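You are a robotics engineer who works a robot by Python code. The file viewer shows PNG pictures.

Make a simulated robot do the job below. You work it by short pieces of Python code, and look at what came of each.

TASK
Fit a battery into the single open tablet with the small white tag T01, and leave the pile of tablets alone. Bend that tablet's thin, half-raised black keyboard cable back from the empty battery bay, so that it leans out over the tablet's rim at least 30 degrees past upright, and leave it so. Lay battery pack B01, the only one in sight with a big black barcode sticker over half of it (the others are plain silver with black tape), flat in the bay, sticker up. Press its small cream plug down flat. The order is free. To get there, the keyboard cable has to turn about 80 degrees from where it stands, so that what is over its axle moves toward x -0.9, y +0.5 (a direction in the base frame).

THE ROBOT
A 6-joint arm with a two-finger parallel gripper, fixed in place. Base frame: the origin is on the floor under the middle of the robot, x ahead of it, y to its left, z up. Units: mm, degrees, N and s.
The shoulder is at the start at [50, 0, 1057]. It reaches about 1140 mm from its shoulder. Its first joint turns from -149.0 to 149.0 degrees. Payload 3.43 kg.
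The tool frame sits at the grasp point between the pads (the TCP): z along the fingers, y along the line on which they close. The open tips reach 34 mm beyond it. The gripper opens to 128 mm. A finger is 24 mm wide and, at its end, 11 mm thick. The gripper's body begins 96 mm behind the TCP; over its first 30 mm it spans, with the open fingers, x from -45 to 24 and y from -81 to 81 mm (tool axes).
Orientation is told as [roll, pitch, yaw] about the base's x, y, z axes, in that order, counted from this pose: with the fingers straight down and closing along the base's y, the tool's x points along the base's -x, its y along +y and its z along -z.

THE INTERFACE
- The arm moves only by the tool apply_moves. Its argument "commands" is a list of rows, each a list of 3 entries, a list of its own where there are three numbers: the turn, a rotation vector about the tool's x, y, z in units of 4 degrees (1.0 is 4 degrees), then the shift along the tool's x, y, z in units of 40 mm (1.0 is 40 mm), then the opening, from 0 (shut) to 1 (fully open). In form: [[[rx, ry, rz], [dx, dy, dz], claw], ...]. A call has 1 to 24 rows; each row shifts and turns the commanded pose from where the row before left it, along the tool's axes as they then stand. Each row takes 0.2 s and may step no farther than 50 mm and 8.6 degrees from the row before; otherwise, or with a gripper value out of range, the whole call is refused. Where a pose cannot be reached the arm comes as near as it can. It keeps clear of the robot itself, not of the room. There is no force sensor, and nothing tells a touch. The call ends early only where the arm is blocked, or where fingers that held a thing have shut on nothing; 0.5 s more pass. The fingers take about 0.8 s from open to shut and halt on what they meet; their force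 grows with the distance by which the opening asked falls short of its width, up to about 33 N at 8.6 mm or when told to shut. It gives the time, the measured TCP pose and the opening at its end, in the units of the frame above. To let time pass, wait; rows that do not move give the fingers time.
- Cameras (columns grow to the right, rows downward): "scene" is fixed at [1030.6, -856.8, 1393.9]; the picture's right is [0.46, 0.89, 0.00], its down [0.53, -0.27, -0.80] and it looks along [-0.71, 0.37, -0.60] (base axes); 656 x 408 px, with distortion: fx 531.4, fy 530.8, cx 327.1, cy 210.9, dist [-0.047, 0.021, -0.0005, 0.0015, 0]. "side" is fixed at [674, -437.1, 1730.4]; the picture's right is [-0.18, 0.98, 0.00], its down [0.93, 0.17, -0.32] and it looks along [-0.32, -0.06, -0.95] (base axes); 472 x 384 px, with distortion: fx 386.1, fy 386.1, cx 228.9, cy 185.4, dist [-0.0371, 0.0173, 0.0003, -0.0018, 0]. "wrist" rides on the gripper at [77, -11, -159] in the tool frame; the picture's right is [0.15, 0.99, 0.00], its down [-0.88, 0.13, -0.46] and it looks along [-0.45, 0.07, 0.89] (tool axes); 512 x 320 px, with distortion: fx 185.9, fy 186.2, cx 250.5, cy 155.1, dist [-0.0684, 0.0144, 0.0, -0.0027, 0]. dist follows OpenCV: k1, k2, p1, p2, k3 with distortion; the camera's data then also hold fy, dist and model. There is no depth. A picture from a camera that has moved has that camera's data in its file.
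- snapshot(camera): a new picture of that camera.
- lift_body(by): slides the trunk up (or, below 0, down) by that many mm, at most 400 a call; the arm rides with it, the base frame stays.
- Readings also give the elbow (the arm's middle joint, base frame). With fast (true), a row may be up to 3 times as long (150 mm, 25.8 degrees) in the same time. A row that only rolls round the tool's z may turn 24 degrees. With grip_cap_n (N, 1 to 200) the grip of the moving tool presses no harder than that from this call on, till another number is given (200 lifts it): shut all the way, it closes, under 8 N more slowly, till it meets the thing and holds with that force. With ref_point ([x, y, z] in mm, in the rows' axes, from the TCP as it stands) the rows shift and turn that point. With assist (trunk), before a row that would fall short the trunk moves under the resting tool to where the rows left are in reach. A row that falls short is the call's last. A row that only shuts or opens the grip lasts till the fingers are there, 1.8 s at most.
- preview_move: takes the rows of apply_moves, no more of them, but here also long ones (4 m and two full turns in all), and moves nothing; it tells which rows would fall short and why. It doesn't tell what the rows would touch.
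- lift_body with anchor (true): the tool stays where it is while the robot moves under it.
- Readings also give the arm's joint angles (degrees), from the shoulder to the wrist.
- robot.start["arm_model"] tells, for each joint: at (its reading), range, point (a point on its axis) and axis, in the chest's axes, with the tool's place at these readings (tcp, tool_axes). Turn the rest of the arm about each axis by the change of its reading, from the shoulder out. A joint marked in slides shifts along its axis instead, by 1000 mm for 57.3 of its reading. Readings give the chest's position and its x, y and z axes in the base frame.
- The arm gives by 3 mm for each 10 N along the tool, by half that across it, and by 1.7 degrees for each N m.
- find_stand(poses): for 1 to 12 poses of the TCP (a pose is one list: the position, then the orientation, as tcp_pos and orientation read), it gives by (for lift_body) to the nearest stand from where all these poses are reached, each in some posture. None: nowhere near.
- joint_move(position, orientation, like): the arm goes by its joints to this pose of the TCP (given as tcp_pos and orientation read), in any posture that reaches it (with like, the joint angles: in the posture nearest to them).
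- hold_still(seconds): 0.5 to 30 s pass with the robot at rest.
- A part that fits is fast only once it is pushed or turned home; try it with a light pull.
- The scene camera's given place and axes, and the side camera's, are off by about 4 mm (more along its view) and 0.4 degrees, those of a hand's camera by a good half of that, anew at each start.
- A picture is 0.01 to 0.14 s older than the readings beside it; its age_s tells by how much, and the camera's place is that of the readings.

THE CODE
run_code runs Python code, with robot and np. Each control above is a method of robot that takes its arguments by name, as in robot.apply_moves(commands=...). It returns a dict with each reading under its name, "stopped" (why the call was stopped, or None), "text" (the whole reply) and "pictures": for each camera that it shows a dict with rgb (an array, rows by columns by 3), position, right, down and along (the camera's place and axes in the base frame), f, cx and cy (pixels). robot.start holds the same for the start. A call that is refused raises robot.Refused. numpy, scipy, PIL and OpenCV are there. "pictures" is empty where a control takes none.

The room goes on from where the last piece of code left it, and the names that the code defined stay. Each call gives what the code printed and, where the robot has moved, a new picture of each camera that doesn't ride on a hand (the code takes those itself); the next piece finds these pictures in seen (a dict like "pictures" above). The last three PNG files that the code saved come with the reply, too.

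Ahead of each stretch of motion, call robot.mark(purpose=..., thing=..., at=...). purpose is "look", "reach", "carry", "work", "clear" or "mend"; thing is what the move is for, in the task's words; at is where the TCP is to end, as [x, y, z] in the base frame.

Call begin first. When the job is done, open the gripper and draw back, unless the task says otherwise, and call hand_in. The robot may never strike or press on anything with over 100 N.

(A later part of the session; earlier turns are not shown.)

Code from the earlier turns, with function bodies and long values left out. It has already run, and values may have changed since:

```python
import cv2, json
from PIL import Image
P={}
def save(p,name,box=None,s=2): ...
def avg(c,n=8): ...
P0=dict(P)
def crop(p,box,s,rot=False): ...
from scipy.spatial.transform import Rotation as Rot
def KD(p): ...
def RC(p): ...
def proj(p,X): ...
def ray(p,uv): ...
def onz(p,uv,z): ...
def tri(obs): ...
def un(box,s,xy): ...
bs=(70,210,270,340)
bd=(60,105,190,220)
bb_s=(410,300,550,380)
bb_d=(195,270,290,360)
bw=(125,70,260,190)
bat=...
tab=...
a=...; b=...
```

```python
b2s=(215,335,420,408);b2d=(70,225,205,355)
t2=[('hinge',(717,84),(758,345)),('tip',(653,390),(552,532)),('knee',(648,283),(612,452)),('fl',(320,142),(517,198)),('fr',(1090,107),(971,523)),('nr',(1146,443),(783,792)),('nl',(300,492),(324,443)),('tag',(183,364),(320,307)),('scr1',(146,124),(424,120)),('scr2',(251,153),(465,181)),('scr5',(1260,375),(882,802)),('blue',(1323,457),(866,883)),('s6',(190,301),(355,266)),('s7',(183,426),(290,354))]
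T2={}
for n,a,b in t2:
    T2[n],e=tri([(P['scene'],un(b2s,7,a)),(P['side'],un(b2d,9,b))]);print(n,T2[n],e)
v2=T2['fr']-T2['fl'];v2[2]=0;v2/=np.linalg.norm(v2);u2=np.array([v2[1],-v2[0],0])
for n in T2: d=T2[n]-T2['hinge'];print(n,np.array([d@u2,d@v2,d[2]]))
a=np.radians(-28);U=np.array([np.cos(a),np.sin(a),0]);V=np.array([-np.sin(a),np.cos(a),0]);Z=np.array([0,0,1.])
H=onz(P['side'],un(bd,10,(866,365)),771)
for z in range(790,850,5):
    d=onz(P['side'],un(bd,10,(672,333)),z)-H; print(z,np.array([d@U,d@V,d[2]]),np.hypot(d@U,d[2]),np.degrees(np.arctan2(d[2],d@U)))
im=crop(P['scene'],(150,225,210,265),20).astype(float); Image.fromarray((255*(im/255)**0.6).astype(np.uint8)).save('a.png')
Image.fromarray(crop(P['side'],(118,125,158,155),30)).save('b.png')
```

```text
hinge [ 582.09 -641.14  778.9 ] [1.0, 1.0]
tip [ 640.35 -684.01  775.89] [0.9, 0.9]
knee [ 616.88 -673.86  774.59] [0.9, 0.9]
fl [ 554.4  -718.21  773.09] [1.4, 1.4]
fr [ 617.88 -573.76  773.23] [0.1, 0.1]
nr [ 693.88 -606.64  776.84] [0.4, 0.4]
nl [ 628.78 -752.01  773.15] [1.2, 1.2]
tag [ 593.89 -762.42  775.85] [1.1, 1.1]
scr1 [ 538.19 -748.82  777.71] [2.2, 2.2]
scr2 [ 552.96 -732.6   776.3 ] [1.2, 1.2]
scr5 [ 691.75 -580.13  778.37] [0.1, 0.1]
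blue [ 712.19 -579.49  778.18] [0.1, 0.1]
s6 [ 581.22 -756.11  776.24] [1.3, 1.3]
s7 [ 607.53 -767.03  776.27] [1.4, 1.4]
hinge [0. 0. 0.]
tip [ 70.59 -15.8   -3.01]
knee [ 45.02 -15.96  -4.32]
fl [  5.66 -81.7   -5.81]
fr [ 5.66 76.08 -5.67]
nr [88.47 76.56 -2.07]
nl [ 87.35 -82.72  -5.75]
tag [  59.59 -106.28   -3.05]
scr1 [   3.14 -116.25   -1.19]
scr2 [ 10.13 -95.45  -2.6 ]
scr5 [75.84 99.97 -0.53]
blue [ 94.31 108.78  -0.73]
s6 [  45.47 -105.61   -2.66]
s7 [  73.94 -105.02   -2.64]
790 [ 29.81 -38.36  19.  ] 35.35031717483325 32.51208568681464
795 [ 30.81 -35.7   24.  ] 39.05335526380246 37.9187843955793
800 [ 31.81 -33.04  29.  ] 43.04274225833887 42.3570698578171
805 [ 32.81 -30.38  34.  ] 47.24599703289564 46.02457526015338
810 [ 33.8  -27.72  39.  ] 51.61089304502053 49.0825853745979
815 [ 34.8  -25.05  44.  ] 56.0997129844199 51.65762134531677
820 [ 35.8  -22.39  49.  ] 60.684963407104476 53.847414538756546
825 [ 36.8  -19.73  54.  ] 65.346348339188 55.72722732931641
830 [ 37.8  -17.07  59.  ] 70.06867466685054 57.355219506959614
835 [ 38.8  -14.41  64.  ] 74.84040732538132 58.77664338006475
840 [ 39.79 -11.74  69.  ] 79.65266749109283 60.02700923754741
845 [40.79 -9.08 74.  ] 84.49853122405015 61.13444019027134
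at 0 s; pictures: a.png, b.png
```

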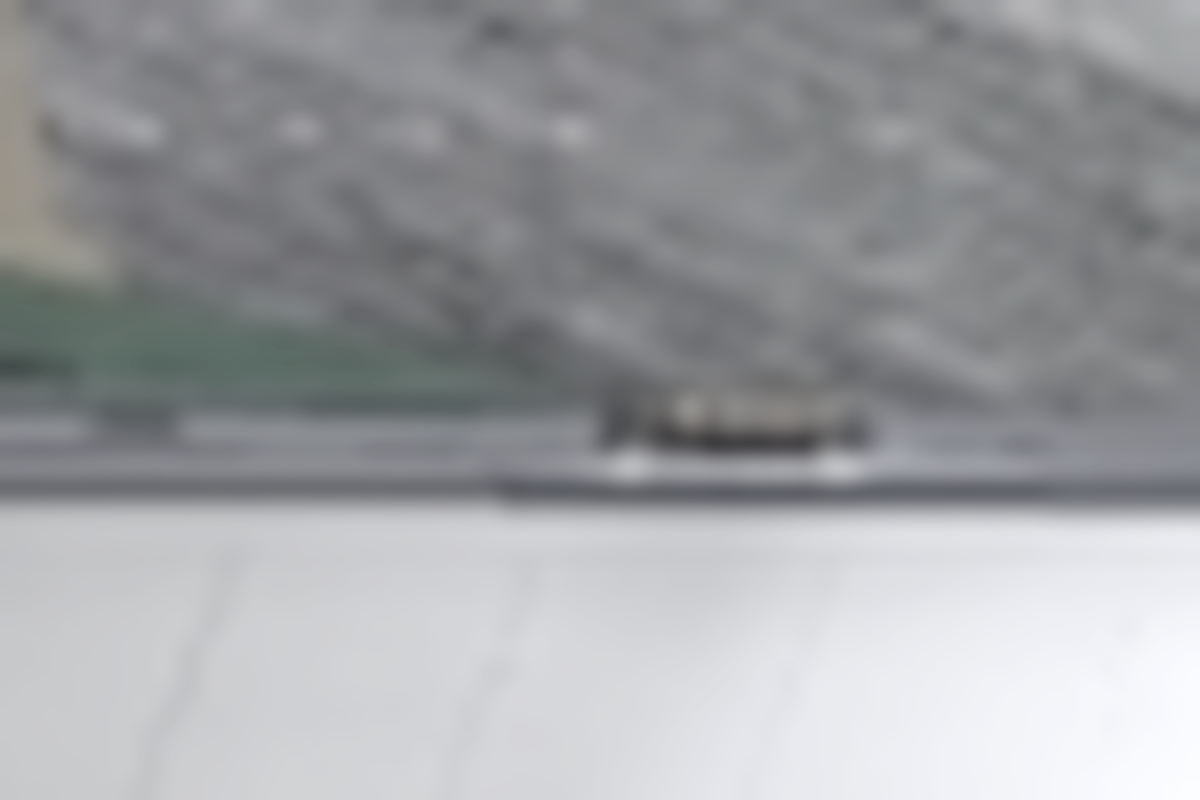

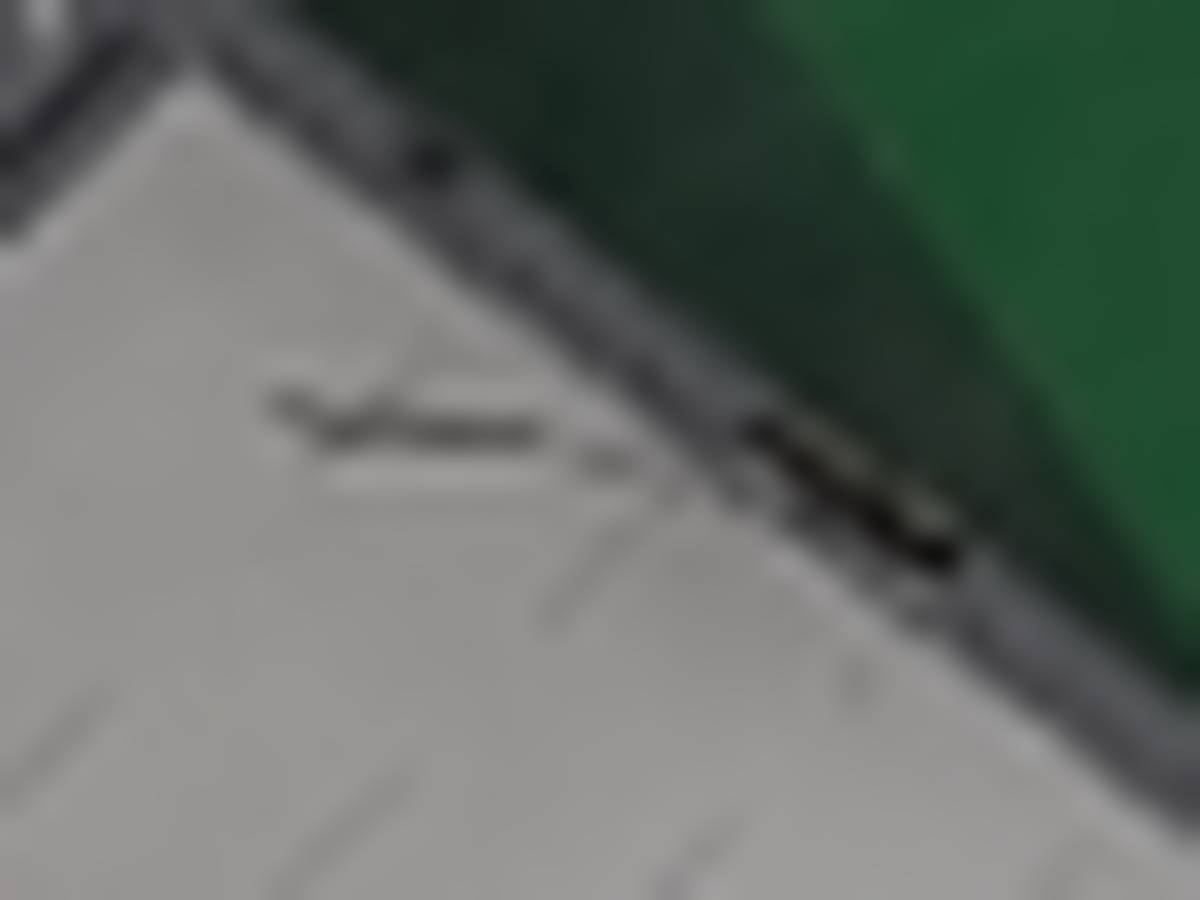

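```python
R0=np.diag([-1.,1,-1])
def Rof(o): return Rot.from_euler('xyz',o,degrees=True).as_matrix()@R0
def oof(R): return Rot.from_matrix(R@R0.T).as_euler('xyz',degrees=True)
S={'p':np.array(robot.start['tcp_pos'],float),'R':Rof(robot.start['orientation']),'g':1.0}
def rows_for(poses):
    p,R=S['p'].copy(),S['R'].copy();rows=[]
    for q,Q,g in poses:
        rv=Rot.from_matrix(R.T@Q).as_rotvec(degrees=True)/4; d=R.T@(np.array(q)-p)/40
        rows.append([[float(x) for x in rv],[float(x) for x in d],float(np.clip(g,0,1))]);p,R=np.array(q,float),Q
    return rows
LAST={}
def run(poses,**kw):
    rows=rows_for(poses); r=robot.apply_moves(commands=rows,**kw)
    S['p'],S['R'],S['g']=np.array(poses[-1][0],float),poses[-1][1],poses[-1][2]
    LAST['r']=r
    print('cmd',S['p'],oof(S['R']),'| got',r['tcp_pos'],r['orientation'],r['gripper_width'],'t',r['clock'],'stopped',r['stopped'])
    return r
def ease(n):
    t=np.arange(1,n+1)/n; return t-0.7*np.sin(2*np.pi*t)/(2*np.pi)
def curve(ctrl,o,g,n,gspan=(0,1),rspan=(0,1)):
    from math import comb
    C=np.array([S['p']]+[np.array(c,float) for c in ctrl]);k=len(C)-1
    t=np.linspace(0,1,400);B=sum(comb(k,i)*((1-t)**(k-i)*t**i)[:,None]*C[i] for i in range(k+1))
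    L=np.r_[0,np.cumsum(np.linalg.norm(np.diff(B,axis=0),axis=1))];L=L/max(L[-1],1e-9)
    rv=Rot.from_matrix(S['R'].T@Rof(o)).as_rotvec();out=[]
    for s in ease(n):
        q=np.array([np.interp(s,L,B[:,j]) for j in range(3)])
        sg=np.clip((s-gspan[0])/(gspan[1]-gspan[0]),0,1);sr=np.clip((s-rspan[0])/(rspan[1]-rspan[0]),0,1)
        out.append((q,S['R']@Rot.from_rotvec(rv*sr).as_matrix(),S['g']+(g-S['g'])*sg))
    return out
def chk(poses):
    rows=rows_for(poses);print(len(rows),'max step',max(np.linalg.norm(r[1]) for r in rows)*40,max(np.linalg.norm(r[0]) for r in rows)*4)
    print(robot.preview_move(commands=rows)['text'])
H=np.array([264.7,-745.4,771.])
print('tray stack',tri([(P['scene'],(270.5,191.5)),(P['side'],(275,78))]))
hov=H+63*U-14*V+Z*(60+25+34)
ps=curve([hov+Z*70,hov],[0,0,62],0,13);chk(ps)
print(robot.find_stand(poses=[list(hov)+[0,0,62],[675,-390,784,0,0,56.5],[316,-748,803,0,0,62],[322,-852,803,0,0,62],[225,-740,830,0,0,62]])['text'])
r=robot.snapshot(camera='wrist');print(r.keys(),r['text'])
```

```text
tray stack (array([-176.91, -420.75,  518.49]), [1.0, 1.0])
13 max step 31.00588632494408 8.075302144246217
every row is in reach
by: None
dict_keys(['stopped', 'text', 'taken', 'pictures']) taken
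at 0 s; pictures: scene, side
```

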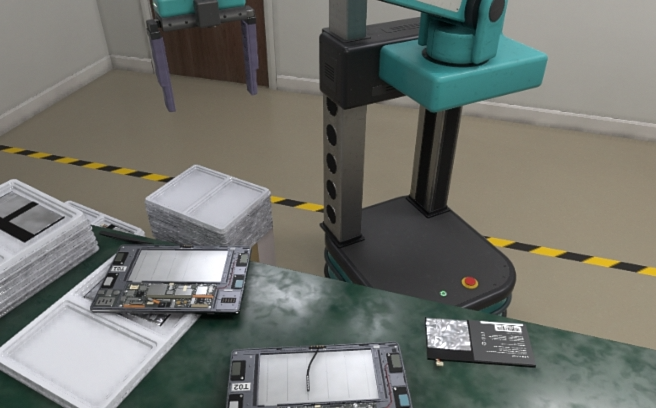

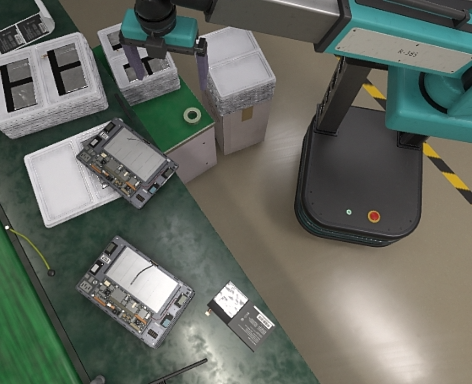

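```python
for q in [list(hov)+[0,0,62],[675,-390,784,0,0,56.5],[316,-748,803,0,0,62],[322,-852,803,0,0,62],[225,-740,830,0,0,62]]:
    q=[float(x) for x in q]
    print(q,robot.find_stand(poses=[q])['text'],'|',robot.preview_move(commands=rows_for([(q[:3],Rof(q[3:]),0)]))['text'])
am=robot.start['arm_model']
def fk(j,chest=np.array([0.4,-0.2,1056.5])):
    T=np.eye(4)
    for i in range(7):
        ax=np.array(am['axis'][i]);pt=np.array(am['point'][i]);d=j[i]-am['at'][i];M=np.eye(4)
        if np.linalg.norm(ax)<.5: continue
        if am['slides'][i]: M[:3,3]=ax*d*1000/57.3
        else: M[:3,:3]=Rot.from_rotvec(ax*np.radians(d)).as_matrix();M[:3,3]=pt-M[:3,:3]@pt
        T=T@M
    return T[:3,:3]@am['tcp']+T[:3,3]+chest
for j2 in [80,85,90,95,100]: 
    p=fk([72,j2,0,22,0,-j2,0]);print(j2,p,np.hypot(p[0]-50.6,p[1]))
print(np.hypot(322-50.6,852))
```

```text
[313.75309647110987, -787.3379747555362, 890.0, 0.0, 0.0, 62.0] by: 0.0 | every row is in reach
[675.0, -390.0, 784.0, 0.0, 0.0, 56.5] by: 0.0 | every row is in reach
[316.0, -748.0, 803.0, 0.0, 0.0, 62.0] by: 0.0 | every row is in reach
[322.0, -852.0, 803.0, 0.0, 0.0, 62.0] by: None | every row is in reach
[225.0, -740.0, 830.0, 0.0, 0.0, 62.0] by: 0.0 | every row is in reach
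80 [ 325.62 -846.87  653.67] 890.40690132632
85 [ 328.82 -856.65  731.85] 900.6967048980383
90 [ 329.89 -859.91  810.63] 904.133638046104
95 [ 328.84 -856.64  889.41] 900.6915450463433
100 [ 325.68 -846.84  967.59] 890.3966207716642
894.1822856666307
at 0 s; pictures: scene, side
```

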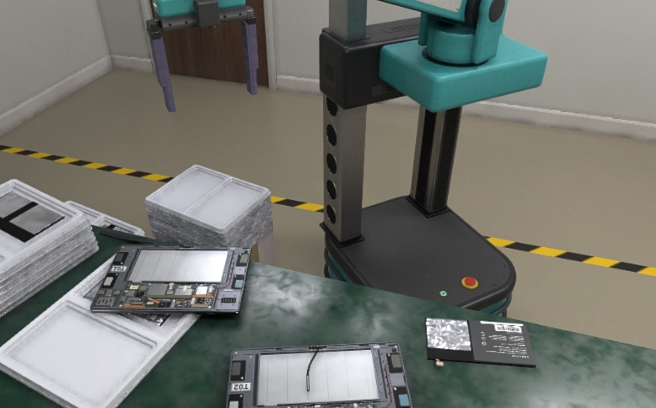

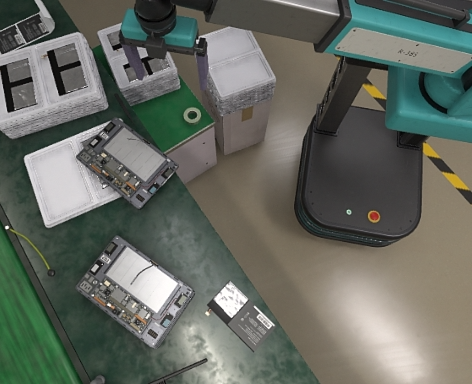

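```python
SH={}
def shot(name,n=5):
    r=LAST.get('r',robot.start)
    SH[name]={c:avg(c,n) for c in ['scene','side','wrist']}
    SH[name].update(p=np.array(r['tcp_pos'],float),o=np.array(r['orientation'],float),w=r['gripper_width'],cp=S['p'].copy(),cR=S['R'].copy())
    return SH[name]
SH['s0']=dict(P0,p=np.array(robot.start['tcp_pos'],float),o=np.array(robot.start['orientation'],float),w=128.)
robot.mark(purpose='reach',thing='keyboard cable of tablet T01',at=[float(x) for x in H+58*U-14*V+Z*(40+34)])
r=run(ps);print(r['text'])
s=shot('s1')
Image.fromarray(crop(s['wrist'],(0,0,512,320),3)).save('a.png')
Image.fromarray(crop(s['wrist'],(160,50,340,220),7)).save('b.png')
Image.fromarray(crop(s['scene'],(70,160,270,340),6)).save('c.png')
```

```text
cmd [ 313.75 -787.34  890.  ] [ 0.  0. 62.] | got [314.4, -788.0, 891.1] [-0.2, 0.0, 61.9] 0.0 t 3.0 stopped None
clock: 3.0
tcp_pos: [314.4, -788.0, 891.1]
orientation: [-0.2, 0.0, 61.9]
gripper_width: 0.0
joint angles: [71.5, 95.5, 0.0, 18.0, 0.0, -95.5, -133.4]
elbow: [281.1, -689.7, 1128.3]
joints allow a turn about the tool's z of: [300.0, -30.0]
trunk travel left (down, up): [-532.0, 178.0]
chest position: [0.4, -0.2, 1056.5]
chest axes: [[1.0, 0.0, 0.0002], [0.0, 1.0, 0.0], [-0.0002, 0.0, 1.0]]
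at 3 s; pictures: scene, side, a.png, b.png, c.png
```

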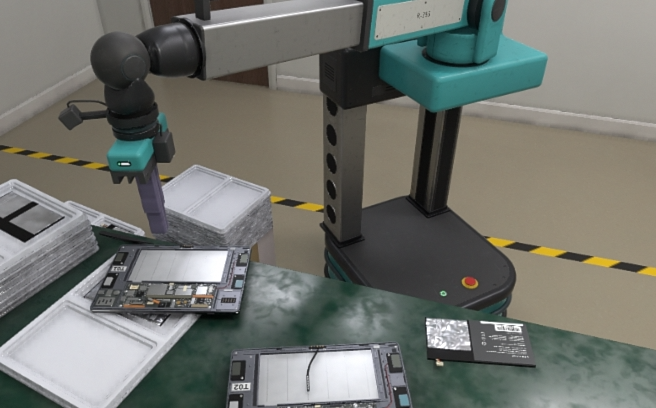

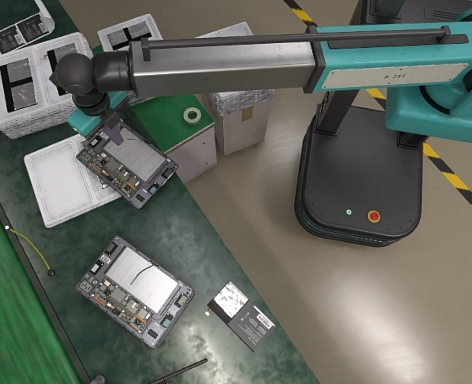

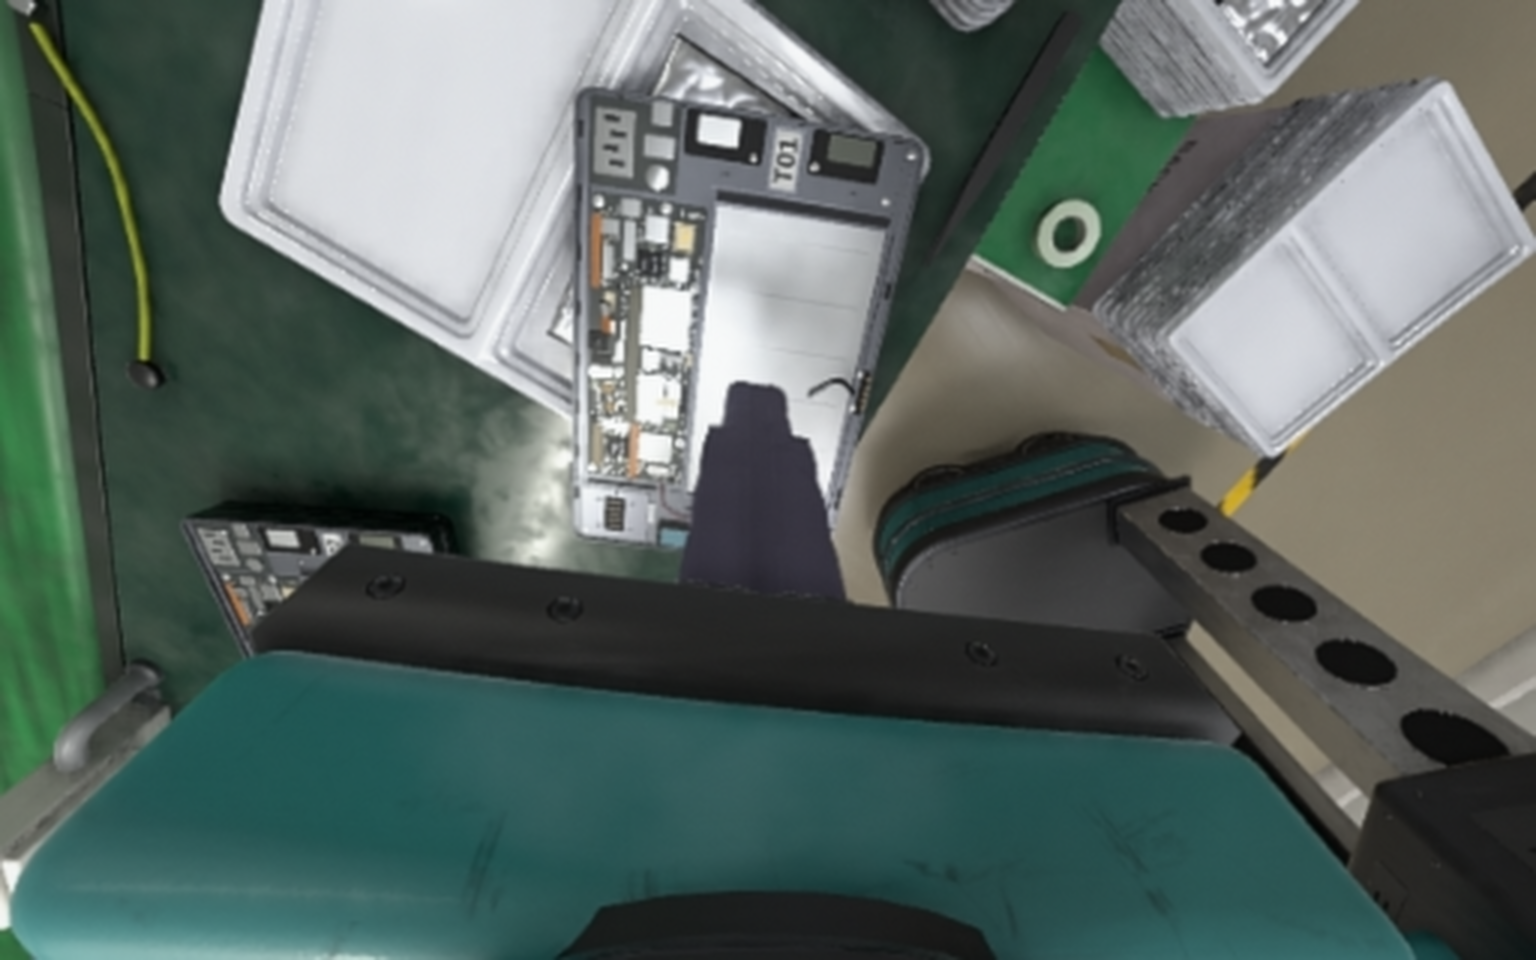

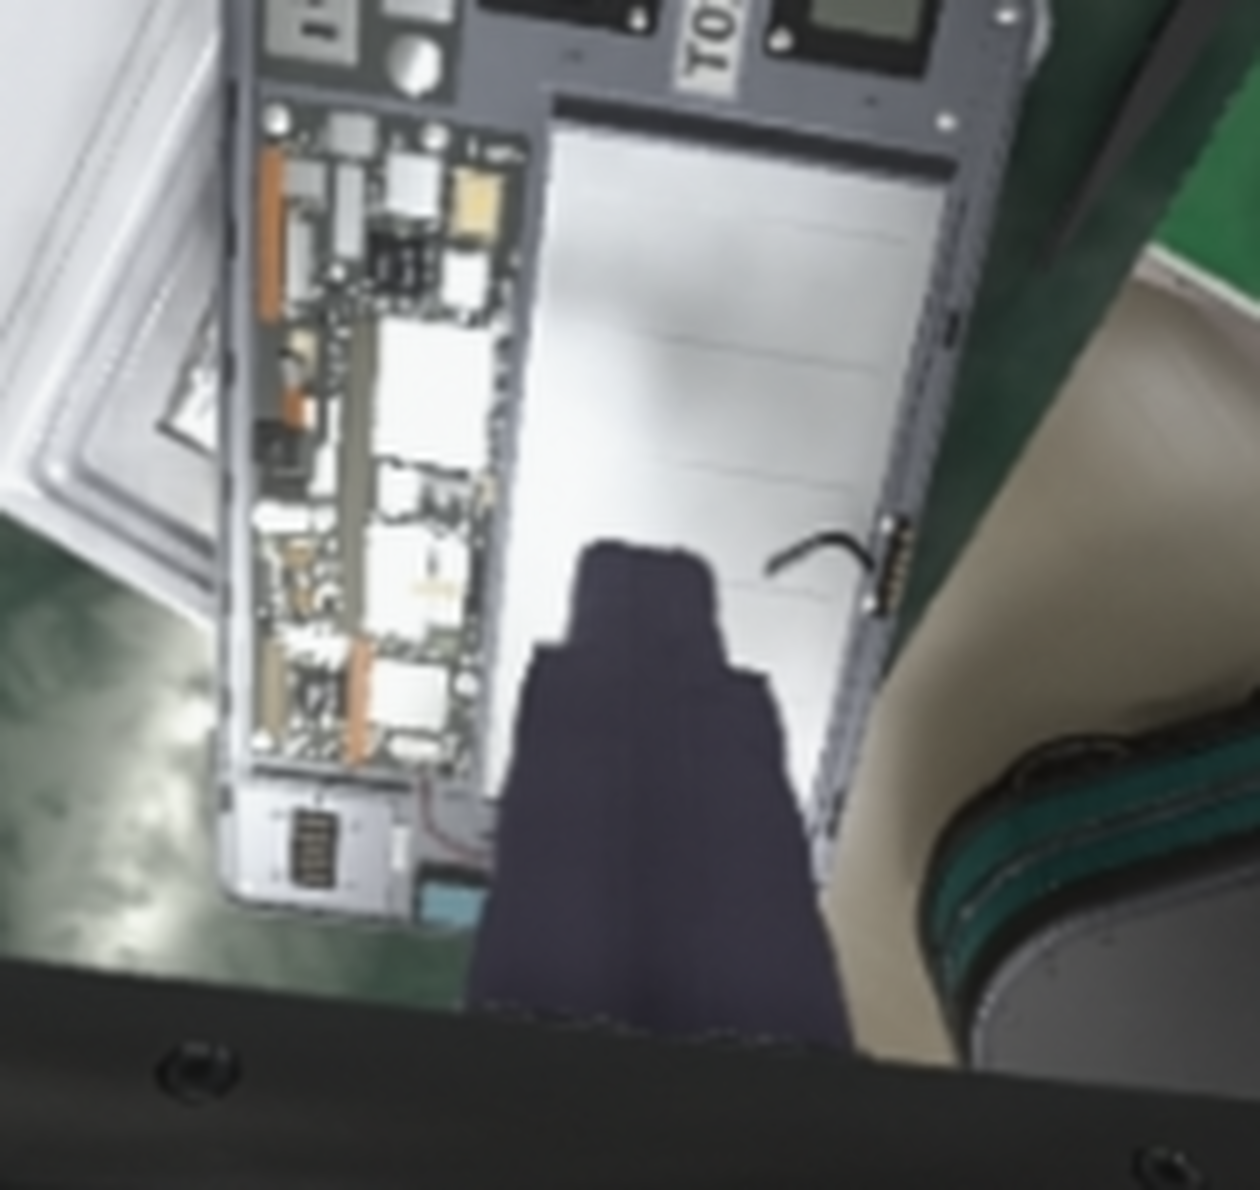

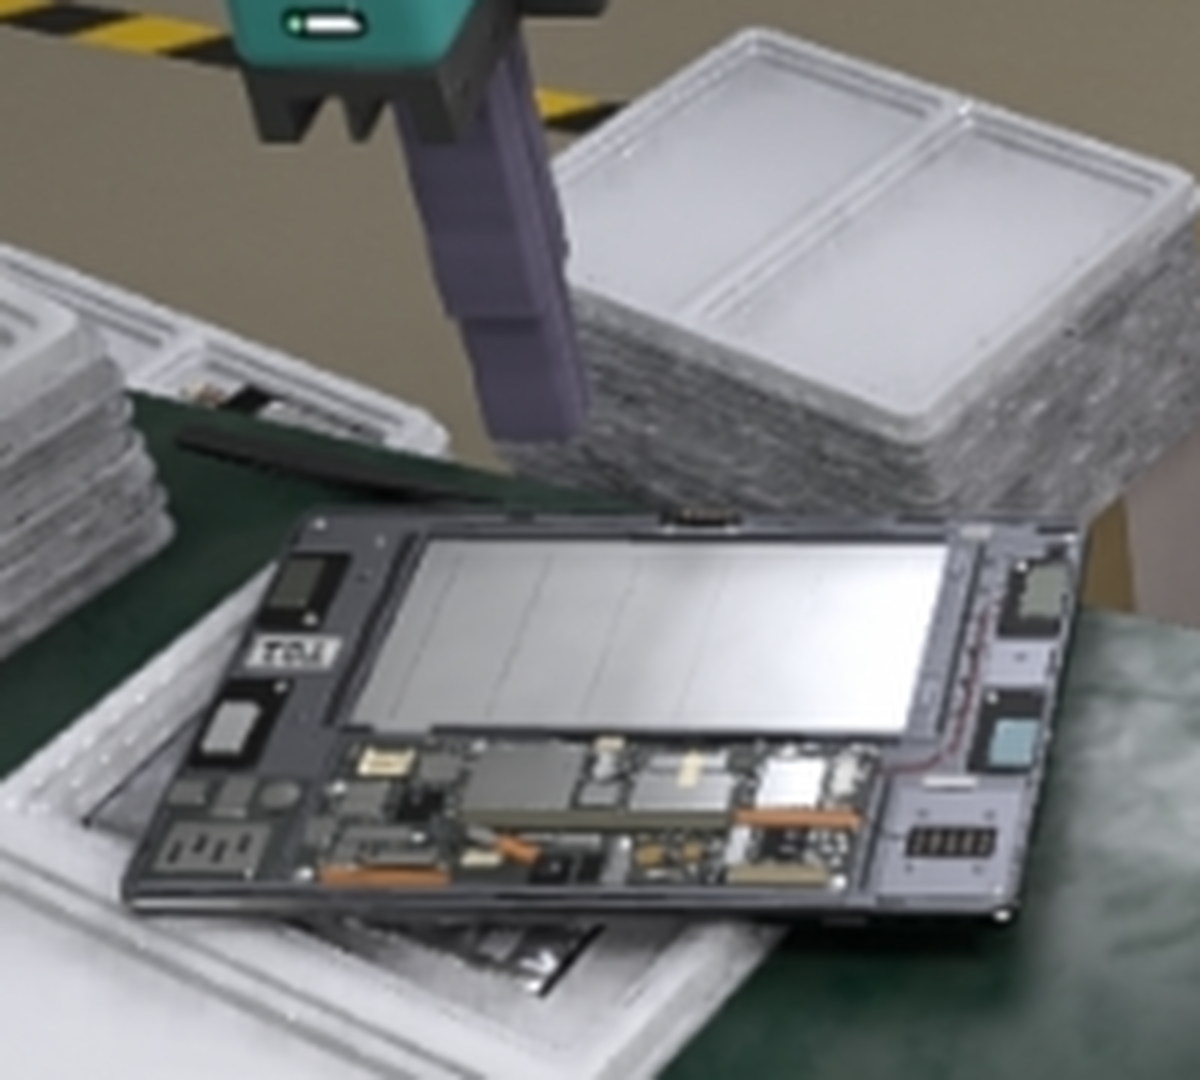

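```python
w1=SH['s1']['wrist'];b1=(160,50,340,220)
def tf(X): d=np.array(X)-H; return np.array([d@U,d@V,d[2]])
X,e=tri([(w1,un(b1,7,(768,570))),(P0['side'],un(bd,10,(672,333)))]);print('tip',X,tf(X),e)
for n,a,b,c,d in [('hinge',(820,252),(866,365),(832,436),(893,566)),('bay fl',(500,280),(642,225),(517,254),(946,185)),('bay nl',(408,495),(438,432),(369,521),(552,130)),('scr1',(373,261),(566,143),(388,153),(1006,15)),('scr2',(443,281),(594,204),(458,236),(946,122)),('scr4',(978,680),(688,906),(783,990),(265,741)),('grille',(1110,632),(803,930),(892,1010),(315,850))]:
    X,e=tri([(P0['wrist'],un(bw,10,c)),(w1,un(b1,7,d))]);X2,e2=tri([(P0['scene'],un(bs,7,a)),(P0['side'],un(bd,10,b)),(P0['wrist'],un(bw,10,c)),(w1,un(b1,7,d))])
    print(n,tf(X),e,tf(X2),e2)
def tool2w(s,X): return s['p']+np.atleast_2d(X)@Rof(s['o']).T
def draw(p,box,s,pts=(),lines=(),gam=1.0):
    im=np.ascontiguousarray(crop(p,box,s))
    if gam!=1: im=(255*(im/255.)**gam).astype(np.uint8)
    f=lambda uv:(int(round((uv[0]-box[0]+.5)*s-.5)),int(round((uv[1]-box[1]+.5)*s-.5)))
    for X in pts: cv2.drawMarker(im,f(proj(p,X)[0]),(255,0,0),cv2.MARKER_CROSS,10,1)
    for Ln in lines:
        Ln=np.array(Ln,float);Q=np.vstack([np.linspace(Ln[i],Ln[i+1],10) for i in range(len(Ln)-1)]);q=[f(x) for x in proj(p,Q)]
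        cv2.polylines(im,[np.array(q,np.int32)],False,(255,0,0),1,cv2.LINE_AA)
    return im
def tips(s):
    w=s['w']/2
    return [tool2w(s,[[12,k*w,34],[12,k*(w+11),34],[-12,k*(w+11),34],[-12,k*w,34],[12,k*w,34]]) for k in (1,-1)]
Image.fromarray(draw(w1,(220,105,300,165),16,lines=tips(SH['s1']),gam=.7)).save('a.png')
Image.fromarray(draw(P0['wrist'],(160,105,340,185),8,lines=tips(SH['s0']),gam=.7)).save('b.png')
Image.fromarray(np.hstack([draw(SH['s1']['scene'],(135,195,195,255),12,lines=tips(SH['s1']),gam=.7),draw(SH['s1']['side'],(90,105,150,165),12,lines=tips(SH['s1']),gam=.7)])).save('c.png')
print({k:v for k,v in w1.items() if k!='rgb'})
```

```text
tip [ 291.46 -777.52  828.3 ] [ 38.7 -15.8  57.3] [2.1, 2.1]
hinge [ 2.59  0.2  -5.64] [0.2, 0.2] [ 0.94 -0.41 -0.57] [2.6, 2.9, 0.9, 2.9]
bay fl [  9.68 -81.83  -8.59] [0.4, 0.4] [  7.97 -81.73  -4.62] [3.6, 4.2, 1.2, 2.5]
bay nl [ 90.89 -81.57  -9.16] [1.4, 1.4] [ 88.25 -81.17  -3.66] [2.9, 3.6, 1.0, 3.1]
scr1 [   5.8  -115.01   -5.54] [0.2, 0.2] [   3.97 -114.9    -1.78] [4.4, 4.9, 1.0, 2.7]
scr2 [ 13.06 -93.91  -5.52] [0.1, 0.1] [ 11.8  -94.28  -1.5 ] [4.1, 3.4, 1.4, 2.1]
scr4 [146.52  68.46  -8.32] [0.0, 0.0] [144.08  67.14  -4.69] [1.8, 2.3, 0.9, 1.7]
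grille [132.05  95.98  -4.64] [0.4, 0.4] [130.37  95.42  -2.89] [1.8, 2.8, 0.1, 1.6]
{'position': array([ 288.4, -861.6, 1050.9]), 'right': array([-0.94,  0.34, -0.  ]), 'down': array([0.3 , 0.84, 0.46]), 'along': array([ 0.16,  0.43, -0.89]), 'f': 185.9, 'cx': 250.5, 'cy': 155.1, 'fy': 186.2, 'dist': array([-0.07,  0.01,  0.  , -0.  ,  0.  ]), 'model': 'radial', 'age_s': 0.034}
at 3 s; pictures: a.png, b.png, c.png
```

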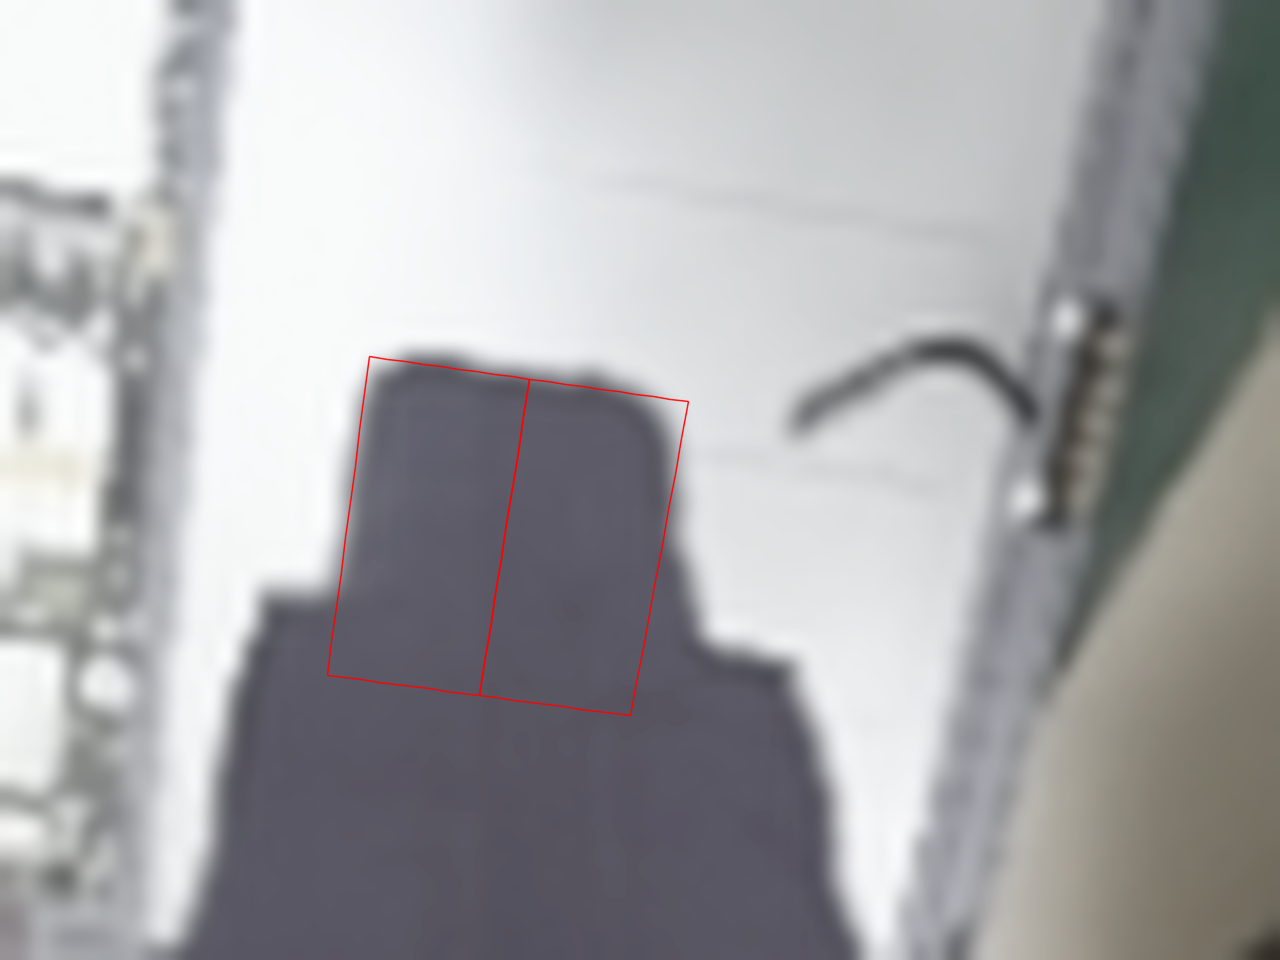

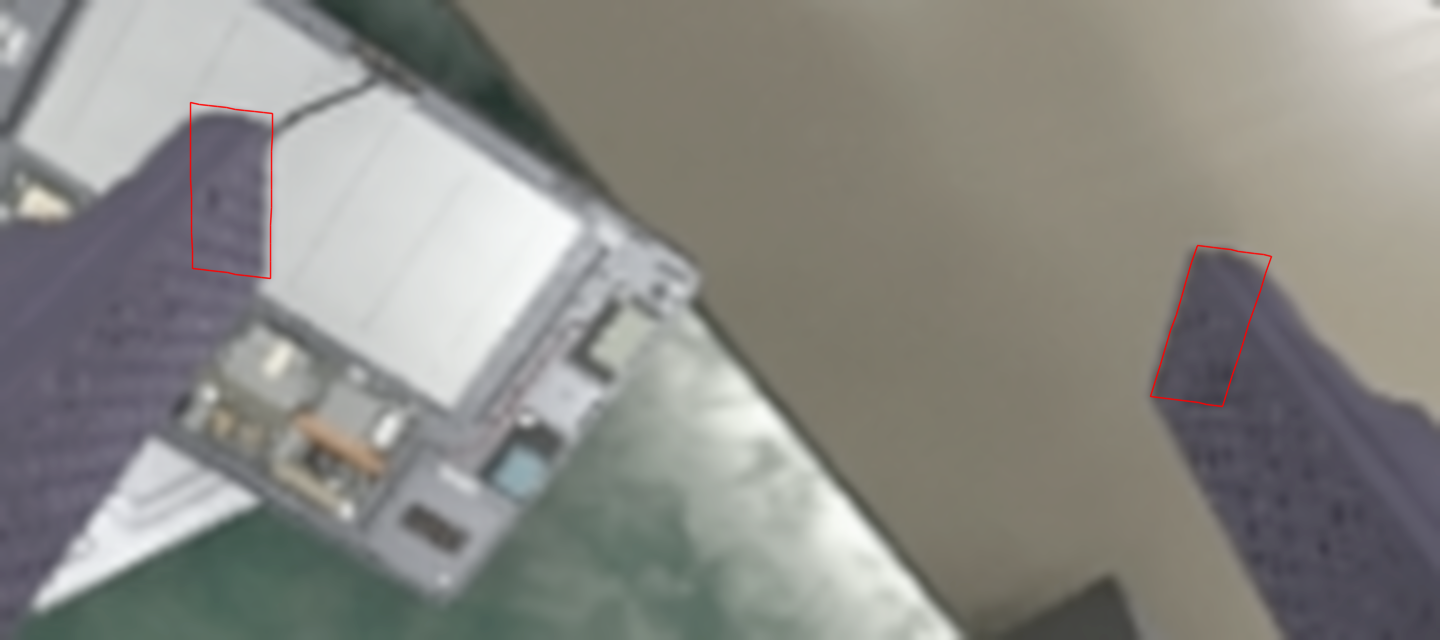

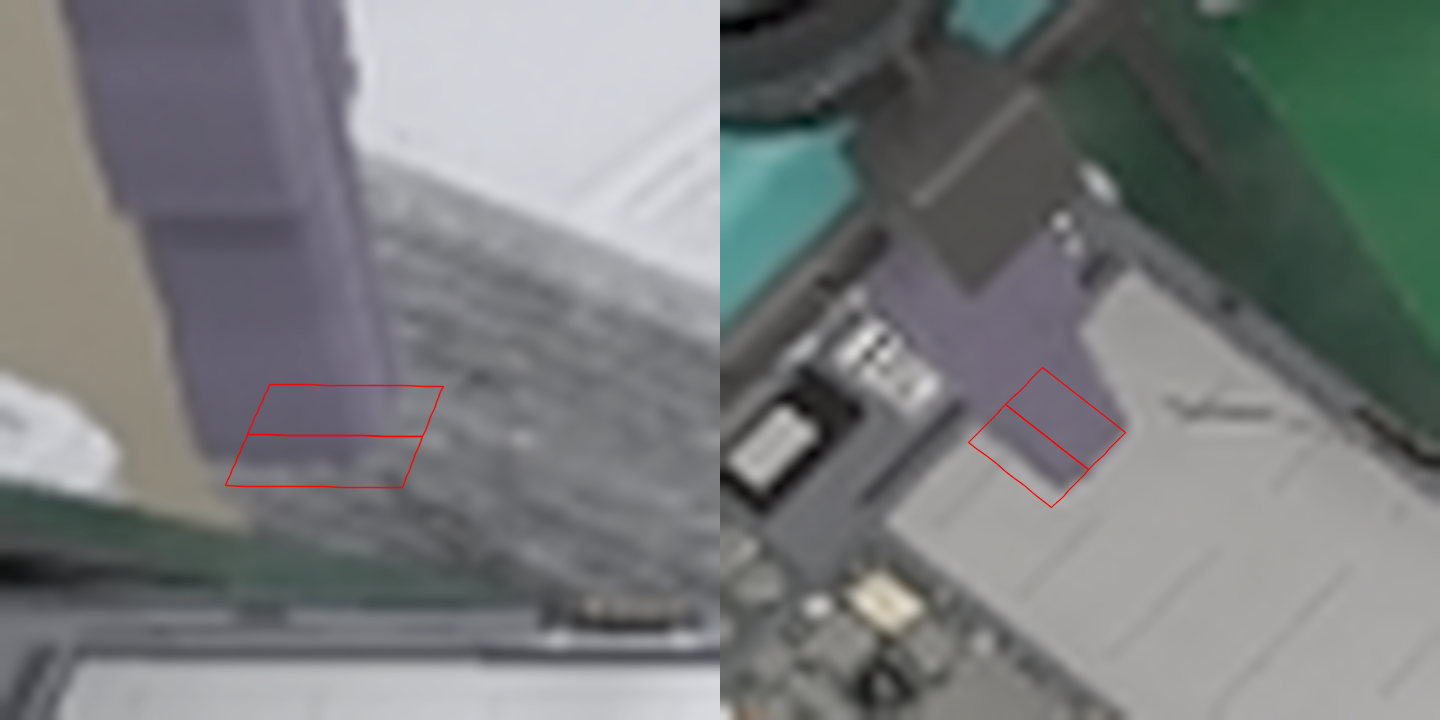

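```python
H=H+2.5*U-5*Z
def tcp_for(uf,zf,v=-14.5): return H+(uf+10.5)*U+v*V+(zf+34)*Z
ps=curve([tcp_for(50,50),tcp_for(44,44)],[0,0,62],0,6);chk(ps)
r=run(ps)
s=shot('s2')
Image.fromarray(crop(s['wrist'],(160,10,340,210),6)).save('a.png')
Image.fromarray(np.hstack([draw(s['scene'],(140,205,210,265),10,lines=tips(s),gam=.7),draw(s['side'],(95,110,165,170),10,lines=tips(s),gam=.7)])).save('c.png')
```

```text
6 max step 12.351008390630511 6.07786890076488e-15
every row is in reach
cmd [ 308.22 -784.96  844.  ] [ 0.  0. 62.] | got [308.9, -784.7, 843.8] [-0.1, 0.0, 61.9] 0.0 t 4.7 stopped None
at 5 s; pictures: scene, side, a.png, c.png
```

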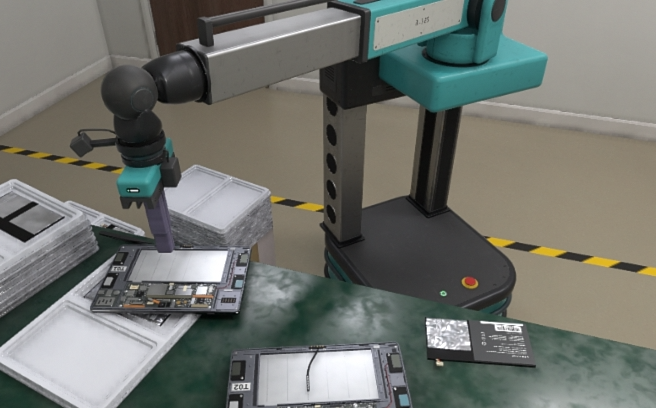

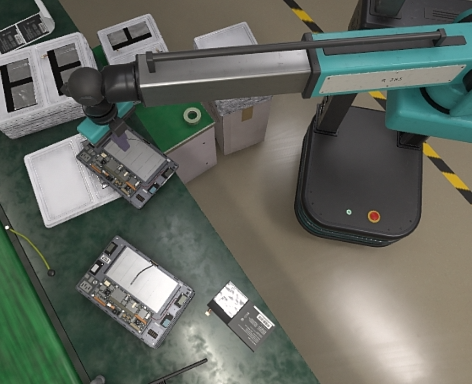

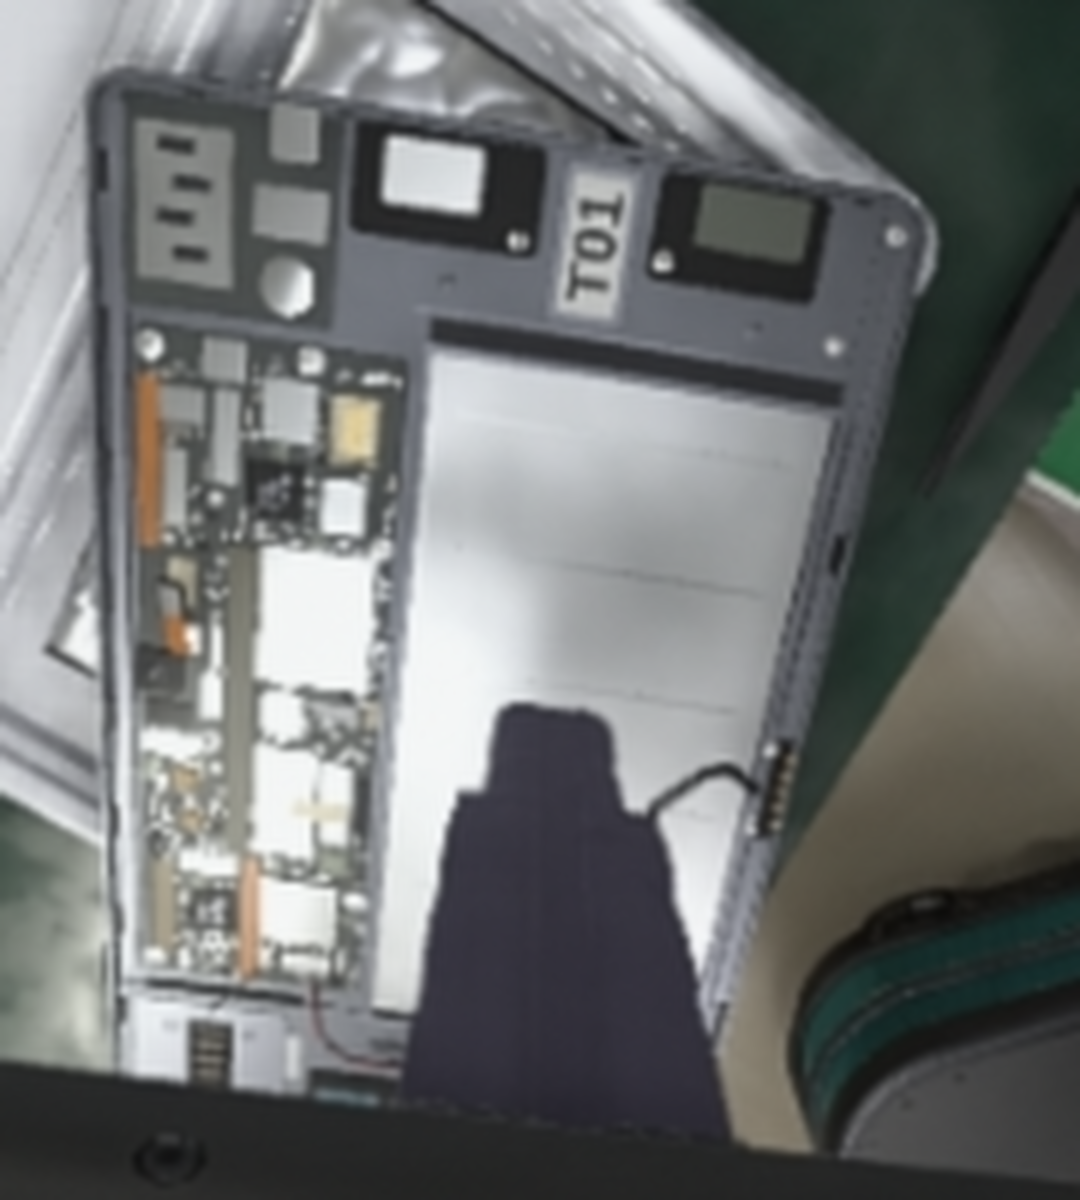

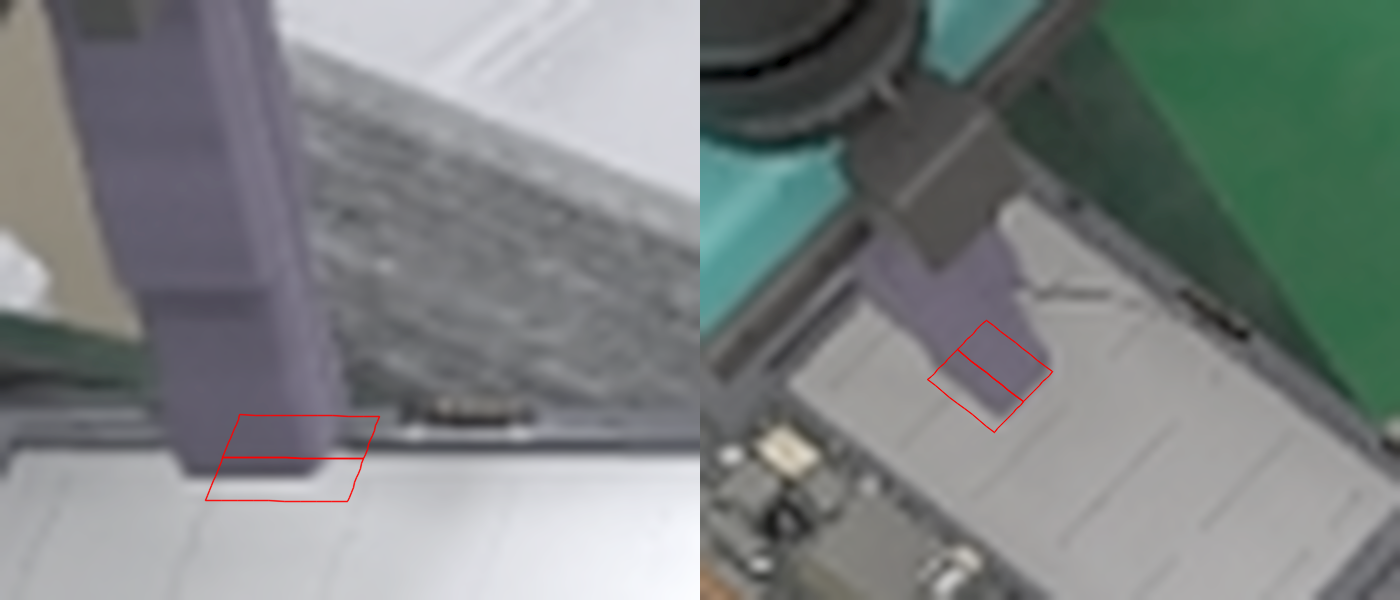

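```python
def cable(th,L=70):
    a=np.radians(th);return [H+r*(np.cos(a)*U+np.sin(a)*Z)+v*V for r,v in [(0,0),(8,-3),(20,-9),(32,-13.5),(45,-15.5),(L,-15.5)]]
w2=SH['s2']['wrist'];b2=(160,10,340,210)
Image.fromarray(np.hstack([draw(w1,(250,110,300,160),14,lines=[cable(57)]),draw(w2,(250,115,300,165),14,lines=[cable(57)])])).save('a.png')
for n,a,b in [('hinge',(893,566),(777,790)),('scr1',(1006,15),(896,235)),('scr2',(946,122),(834,346)),('s6',(780,39),(662,262)),('s7',(638,19),(518,241)),('s8',(278,119),(151,345))]:
    X,e=tri([(w1,un(b1,7,a)),(w2,un(b2,6,b))]);print(n,tf(X),e)
for v in (-12,-14,-16,-18):
    d=ray(w1,un(b1,7,(768,570)));t=((H+v*V-w1['position'])@V)/(d@V);print(tf(w1['position']+t*d))
```

```text
hinge [  8.44 -11.52  34.73] [0.6, 0.6]
scr1 [   9.73 -111.57   28.29] [1.1, 1.1]
scr2 [ 32.   -92.24  97.95] [0.9, 0.9]
s6 [  20.04 -115.78 -284.15] [0.1, 0.1]
s7 [  75.32 -106.89 -109.59] [0.5, 0.5]
s8 [150.14 -72.44 -27.17] [1.0, 1.0]
[ 36.52 -12.    50.42]
[ 37.43 -14.    56.32]
[ 38.35 -16.    62.22]
[ 39.27 -18.    68.12]
at 5 s; pictures: a.png
```

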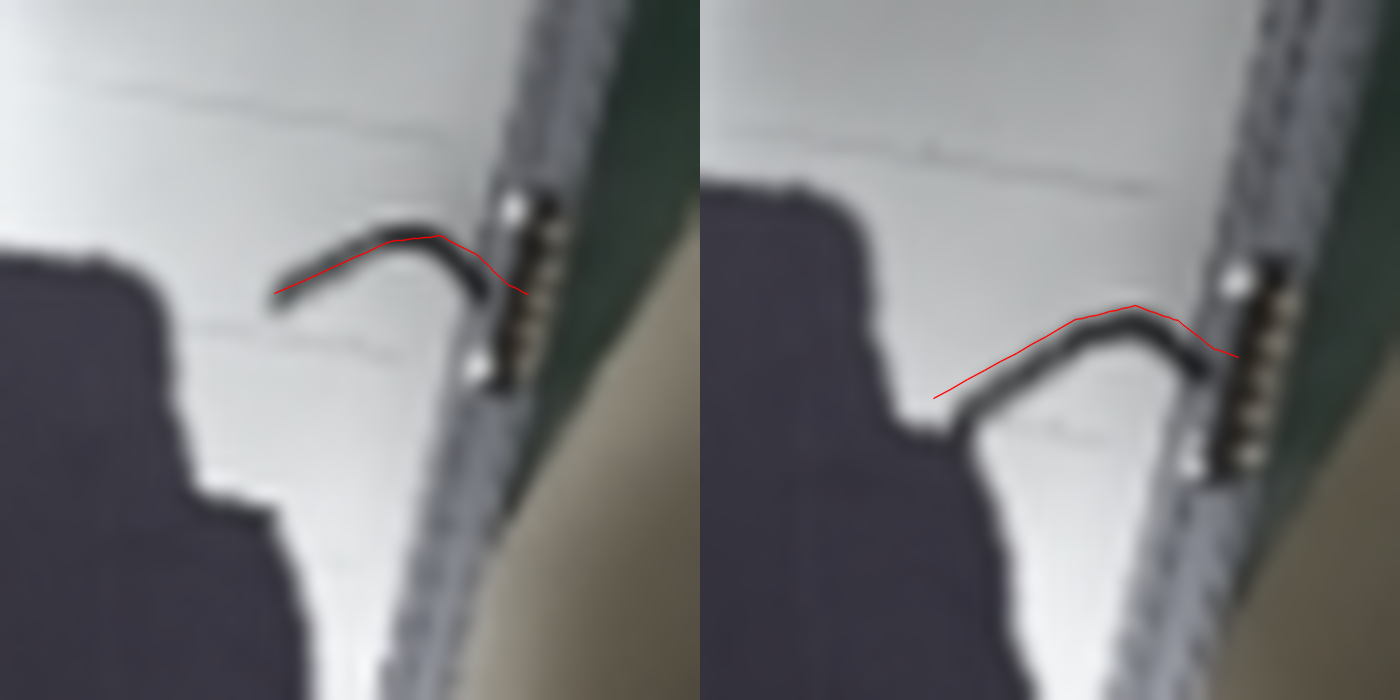

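```python
from scipy.interpolate import PchipInterpolator
def through(pts,o,g,n,gspan=(0,1),rspan=(0,1)):
    C=np.array([S['p']]+[np.array(c,float) for c in pts]);L=np.r_[0,np.cumsum(np.linalg.norm(np.diff(C,axis=0),axis=1))];f=PchipInterpolator(L/L[-1],C)
    rv=Rot.from_matrix(S['R'].T@Rof(o)).as_rotvec();out=[]
    for s in ease(n):
        sg=np.clip((s-gspan[0])/(gspan[1]-gspan[0]),0,1);sr=np.clip((s-rspan[0])/(rspan[1]-rspan[0]),0,1)
        out.append((f(min(s,1)),S['R']@Rot.from_rotvec(rv*sr).as_matrix(),S['g']+(g-S['g'])*sg))
    return out
arc=[tcp_for(37,44.5),tcp_for(24,50.5),tcp_for(10,53.5)]+[tcp_for(54*np.cos(np.radians(t)),54*np.sin(np.radians(t))) for t in (90,100,110,120,130,139)]
robot.mark(purpose='work',thing='keyboard cable of tablet T01',at=[float(x) for x in arc[-1]])
ps=through(arc,[0,0,62],0,16);chk(ps)
r=run(ps)
s=shot('s3')
Image.fromarray(draw(s['wrist'],(90,0,340,210),5,lines=[cable(138)])).save('a.png')
Image.fromarray(np.hstack([draw(s['scene'],(140,195,210,265),10,gam=.7),draw(s['side'],(105,90,175,160),10,gam=.7)])).save('c.png')
Image.fromarray(draw(s['wrist'],(190,100,300,170),12,gam=.6)).save('b.png')
```

```text
16 max step 9.653920538093564 6.8967285907033745e-34
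every row is in reach
cmd [ 233.39 -745.17  835.43] [ 0.  0. 62.] | got [234.0, -743.6, 836.6] [-0.2, 0.0, 61.9] 0.0 t 8.4 stopped None
at 8 s; pictures: scene, side, a.png, c.png, b.png
```

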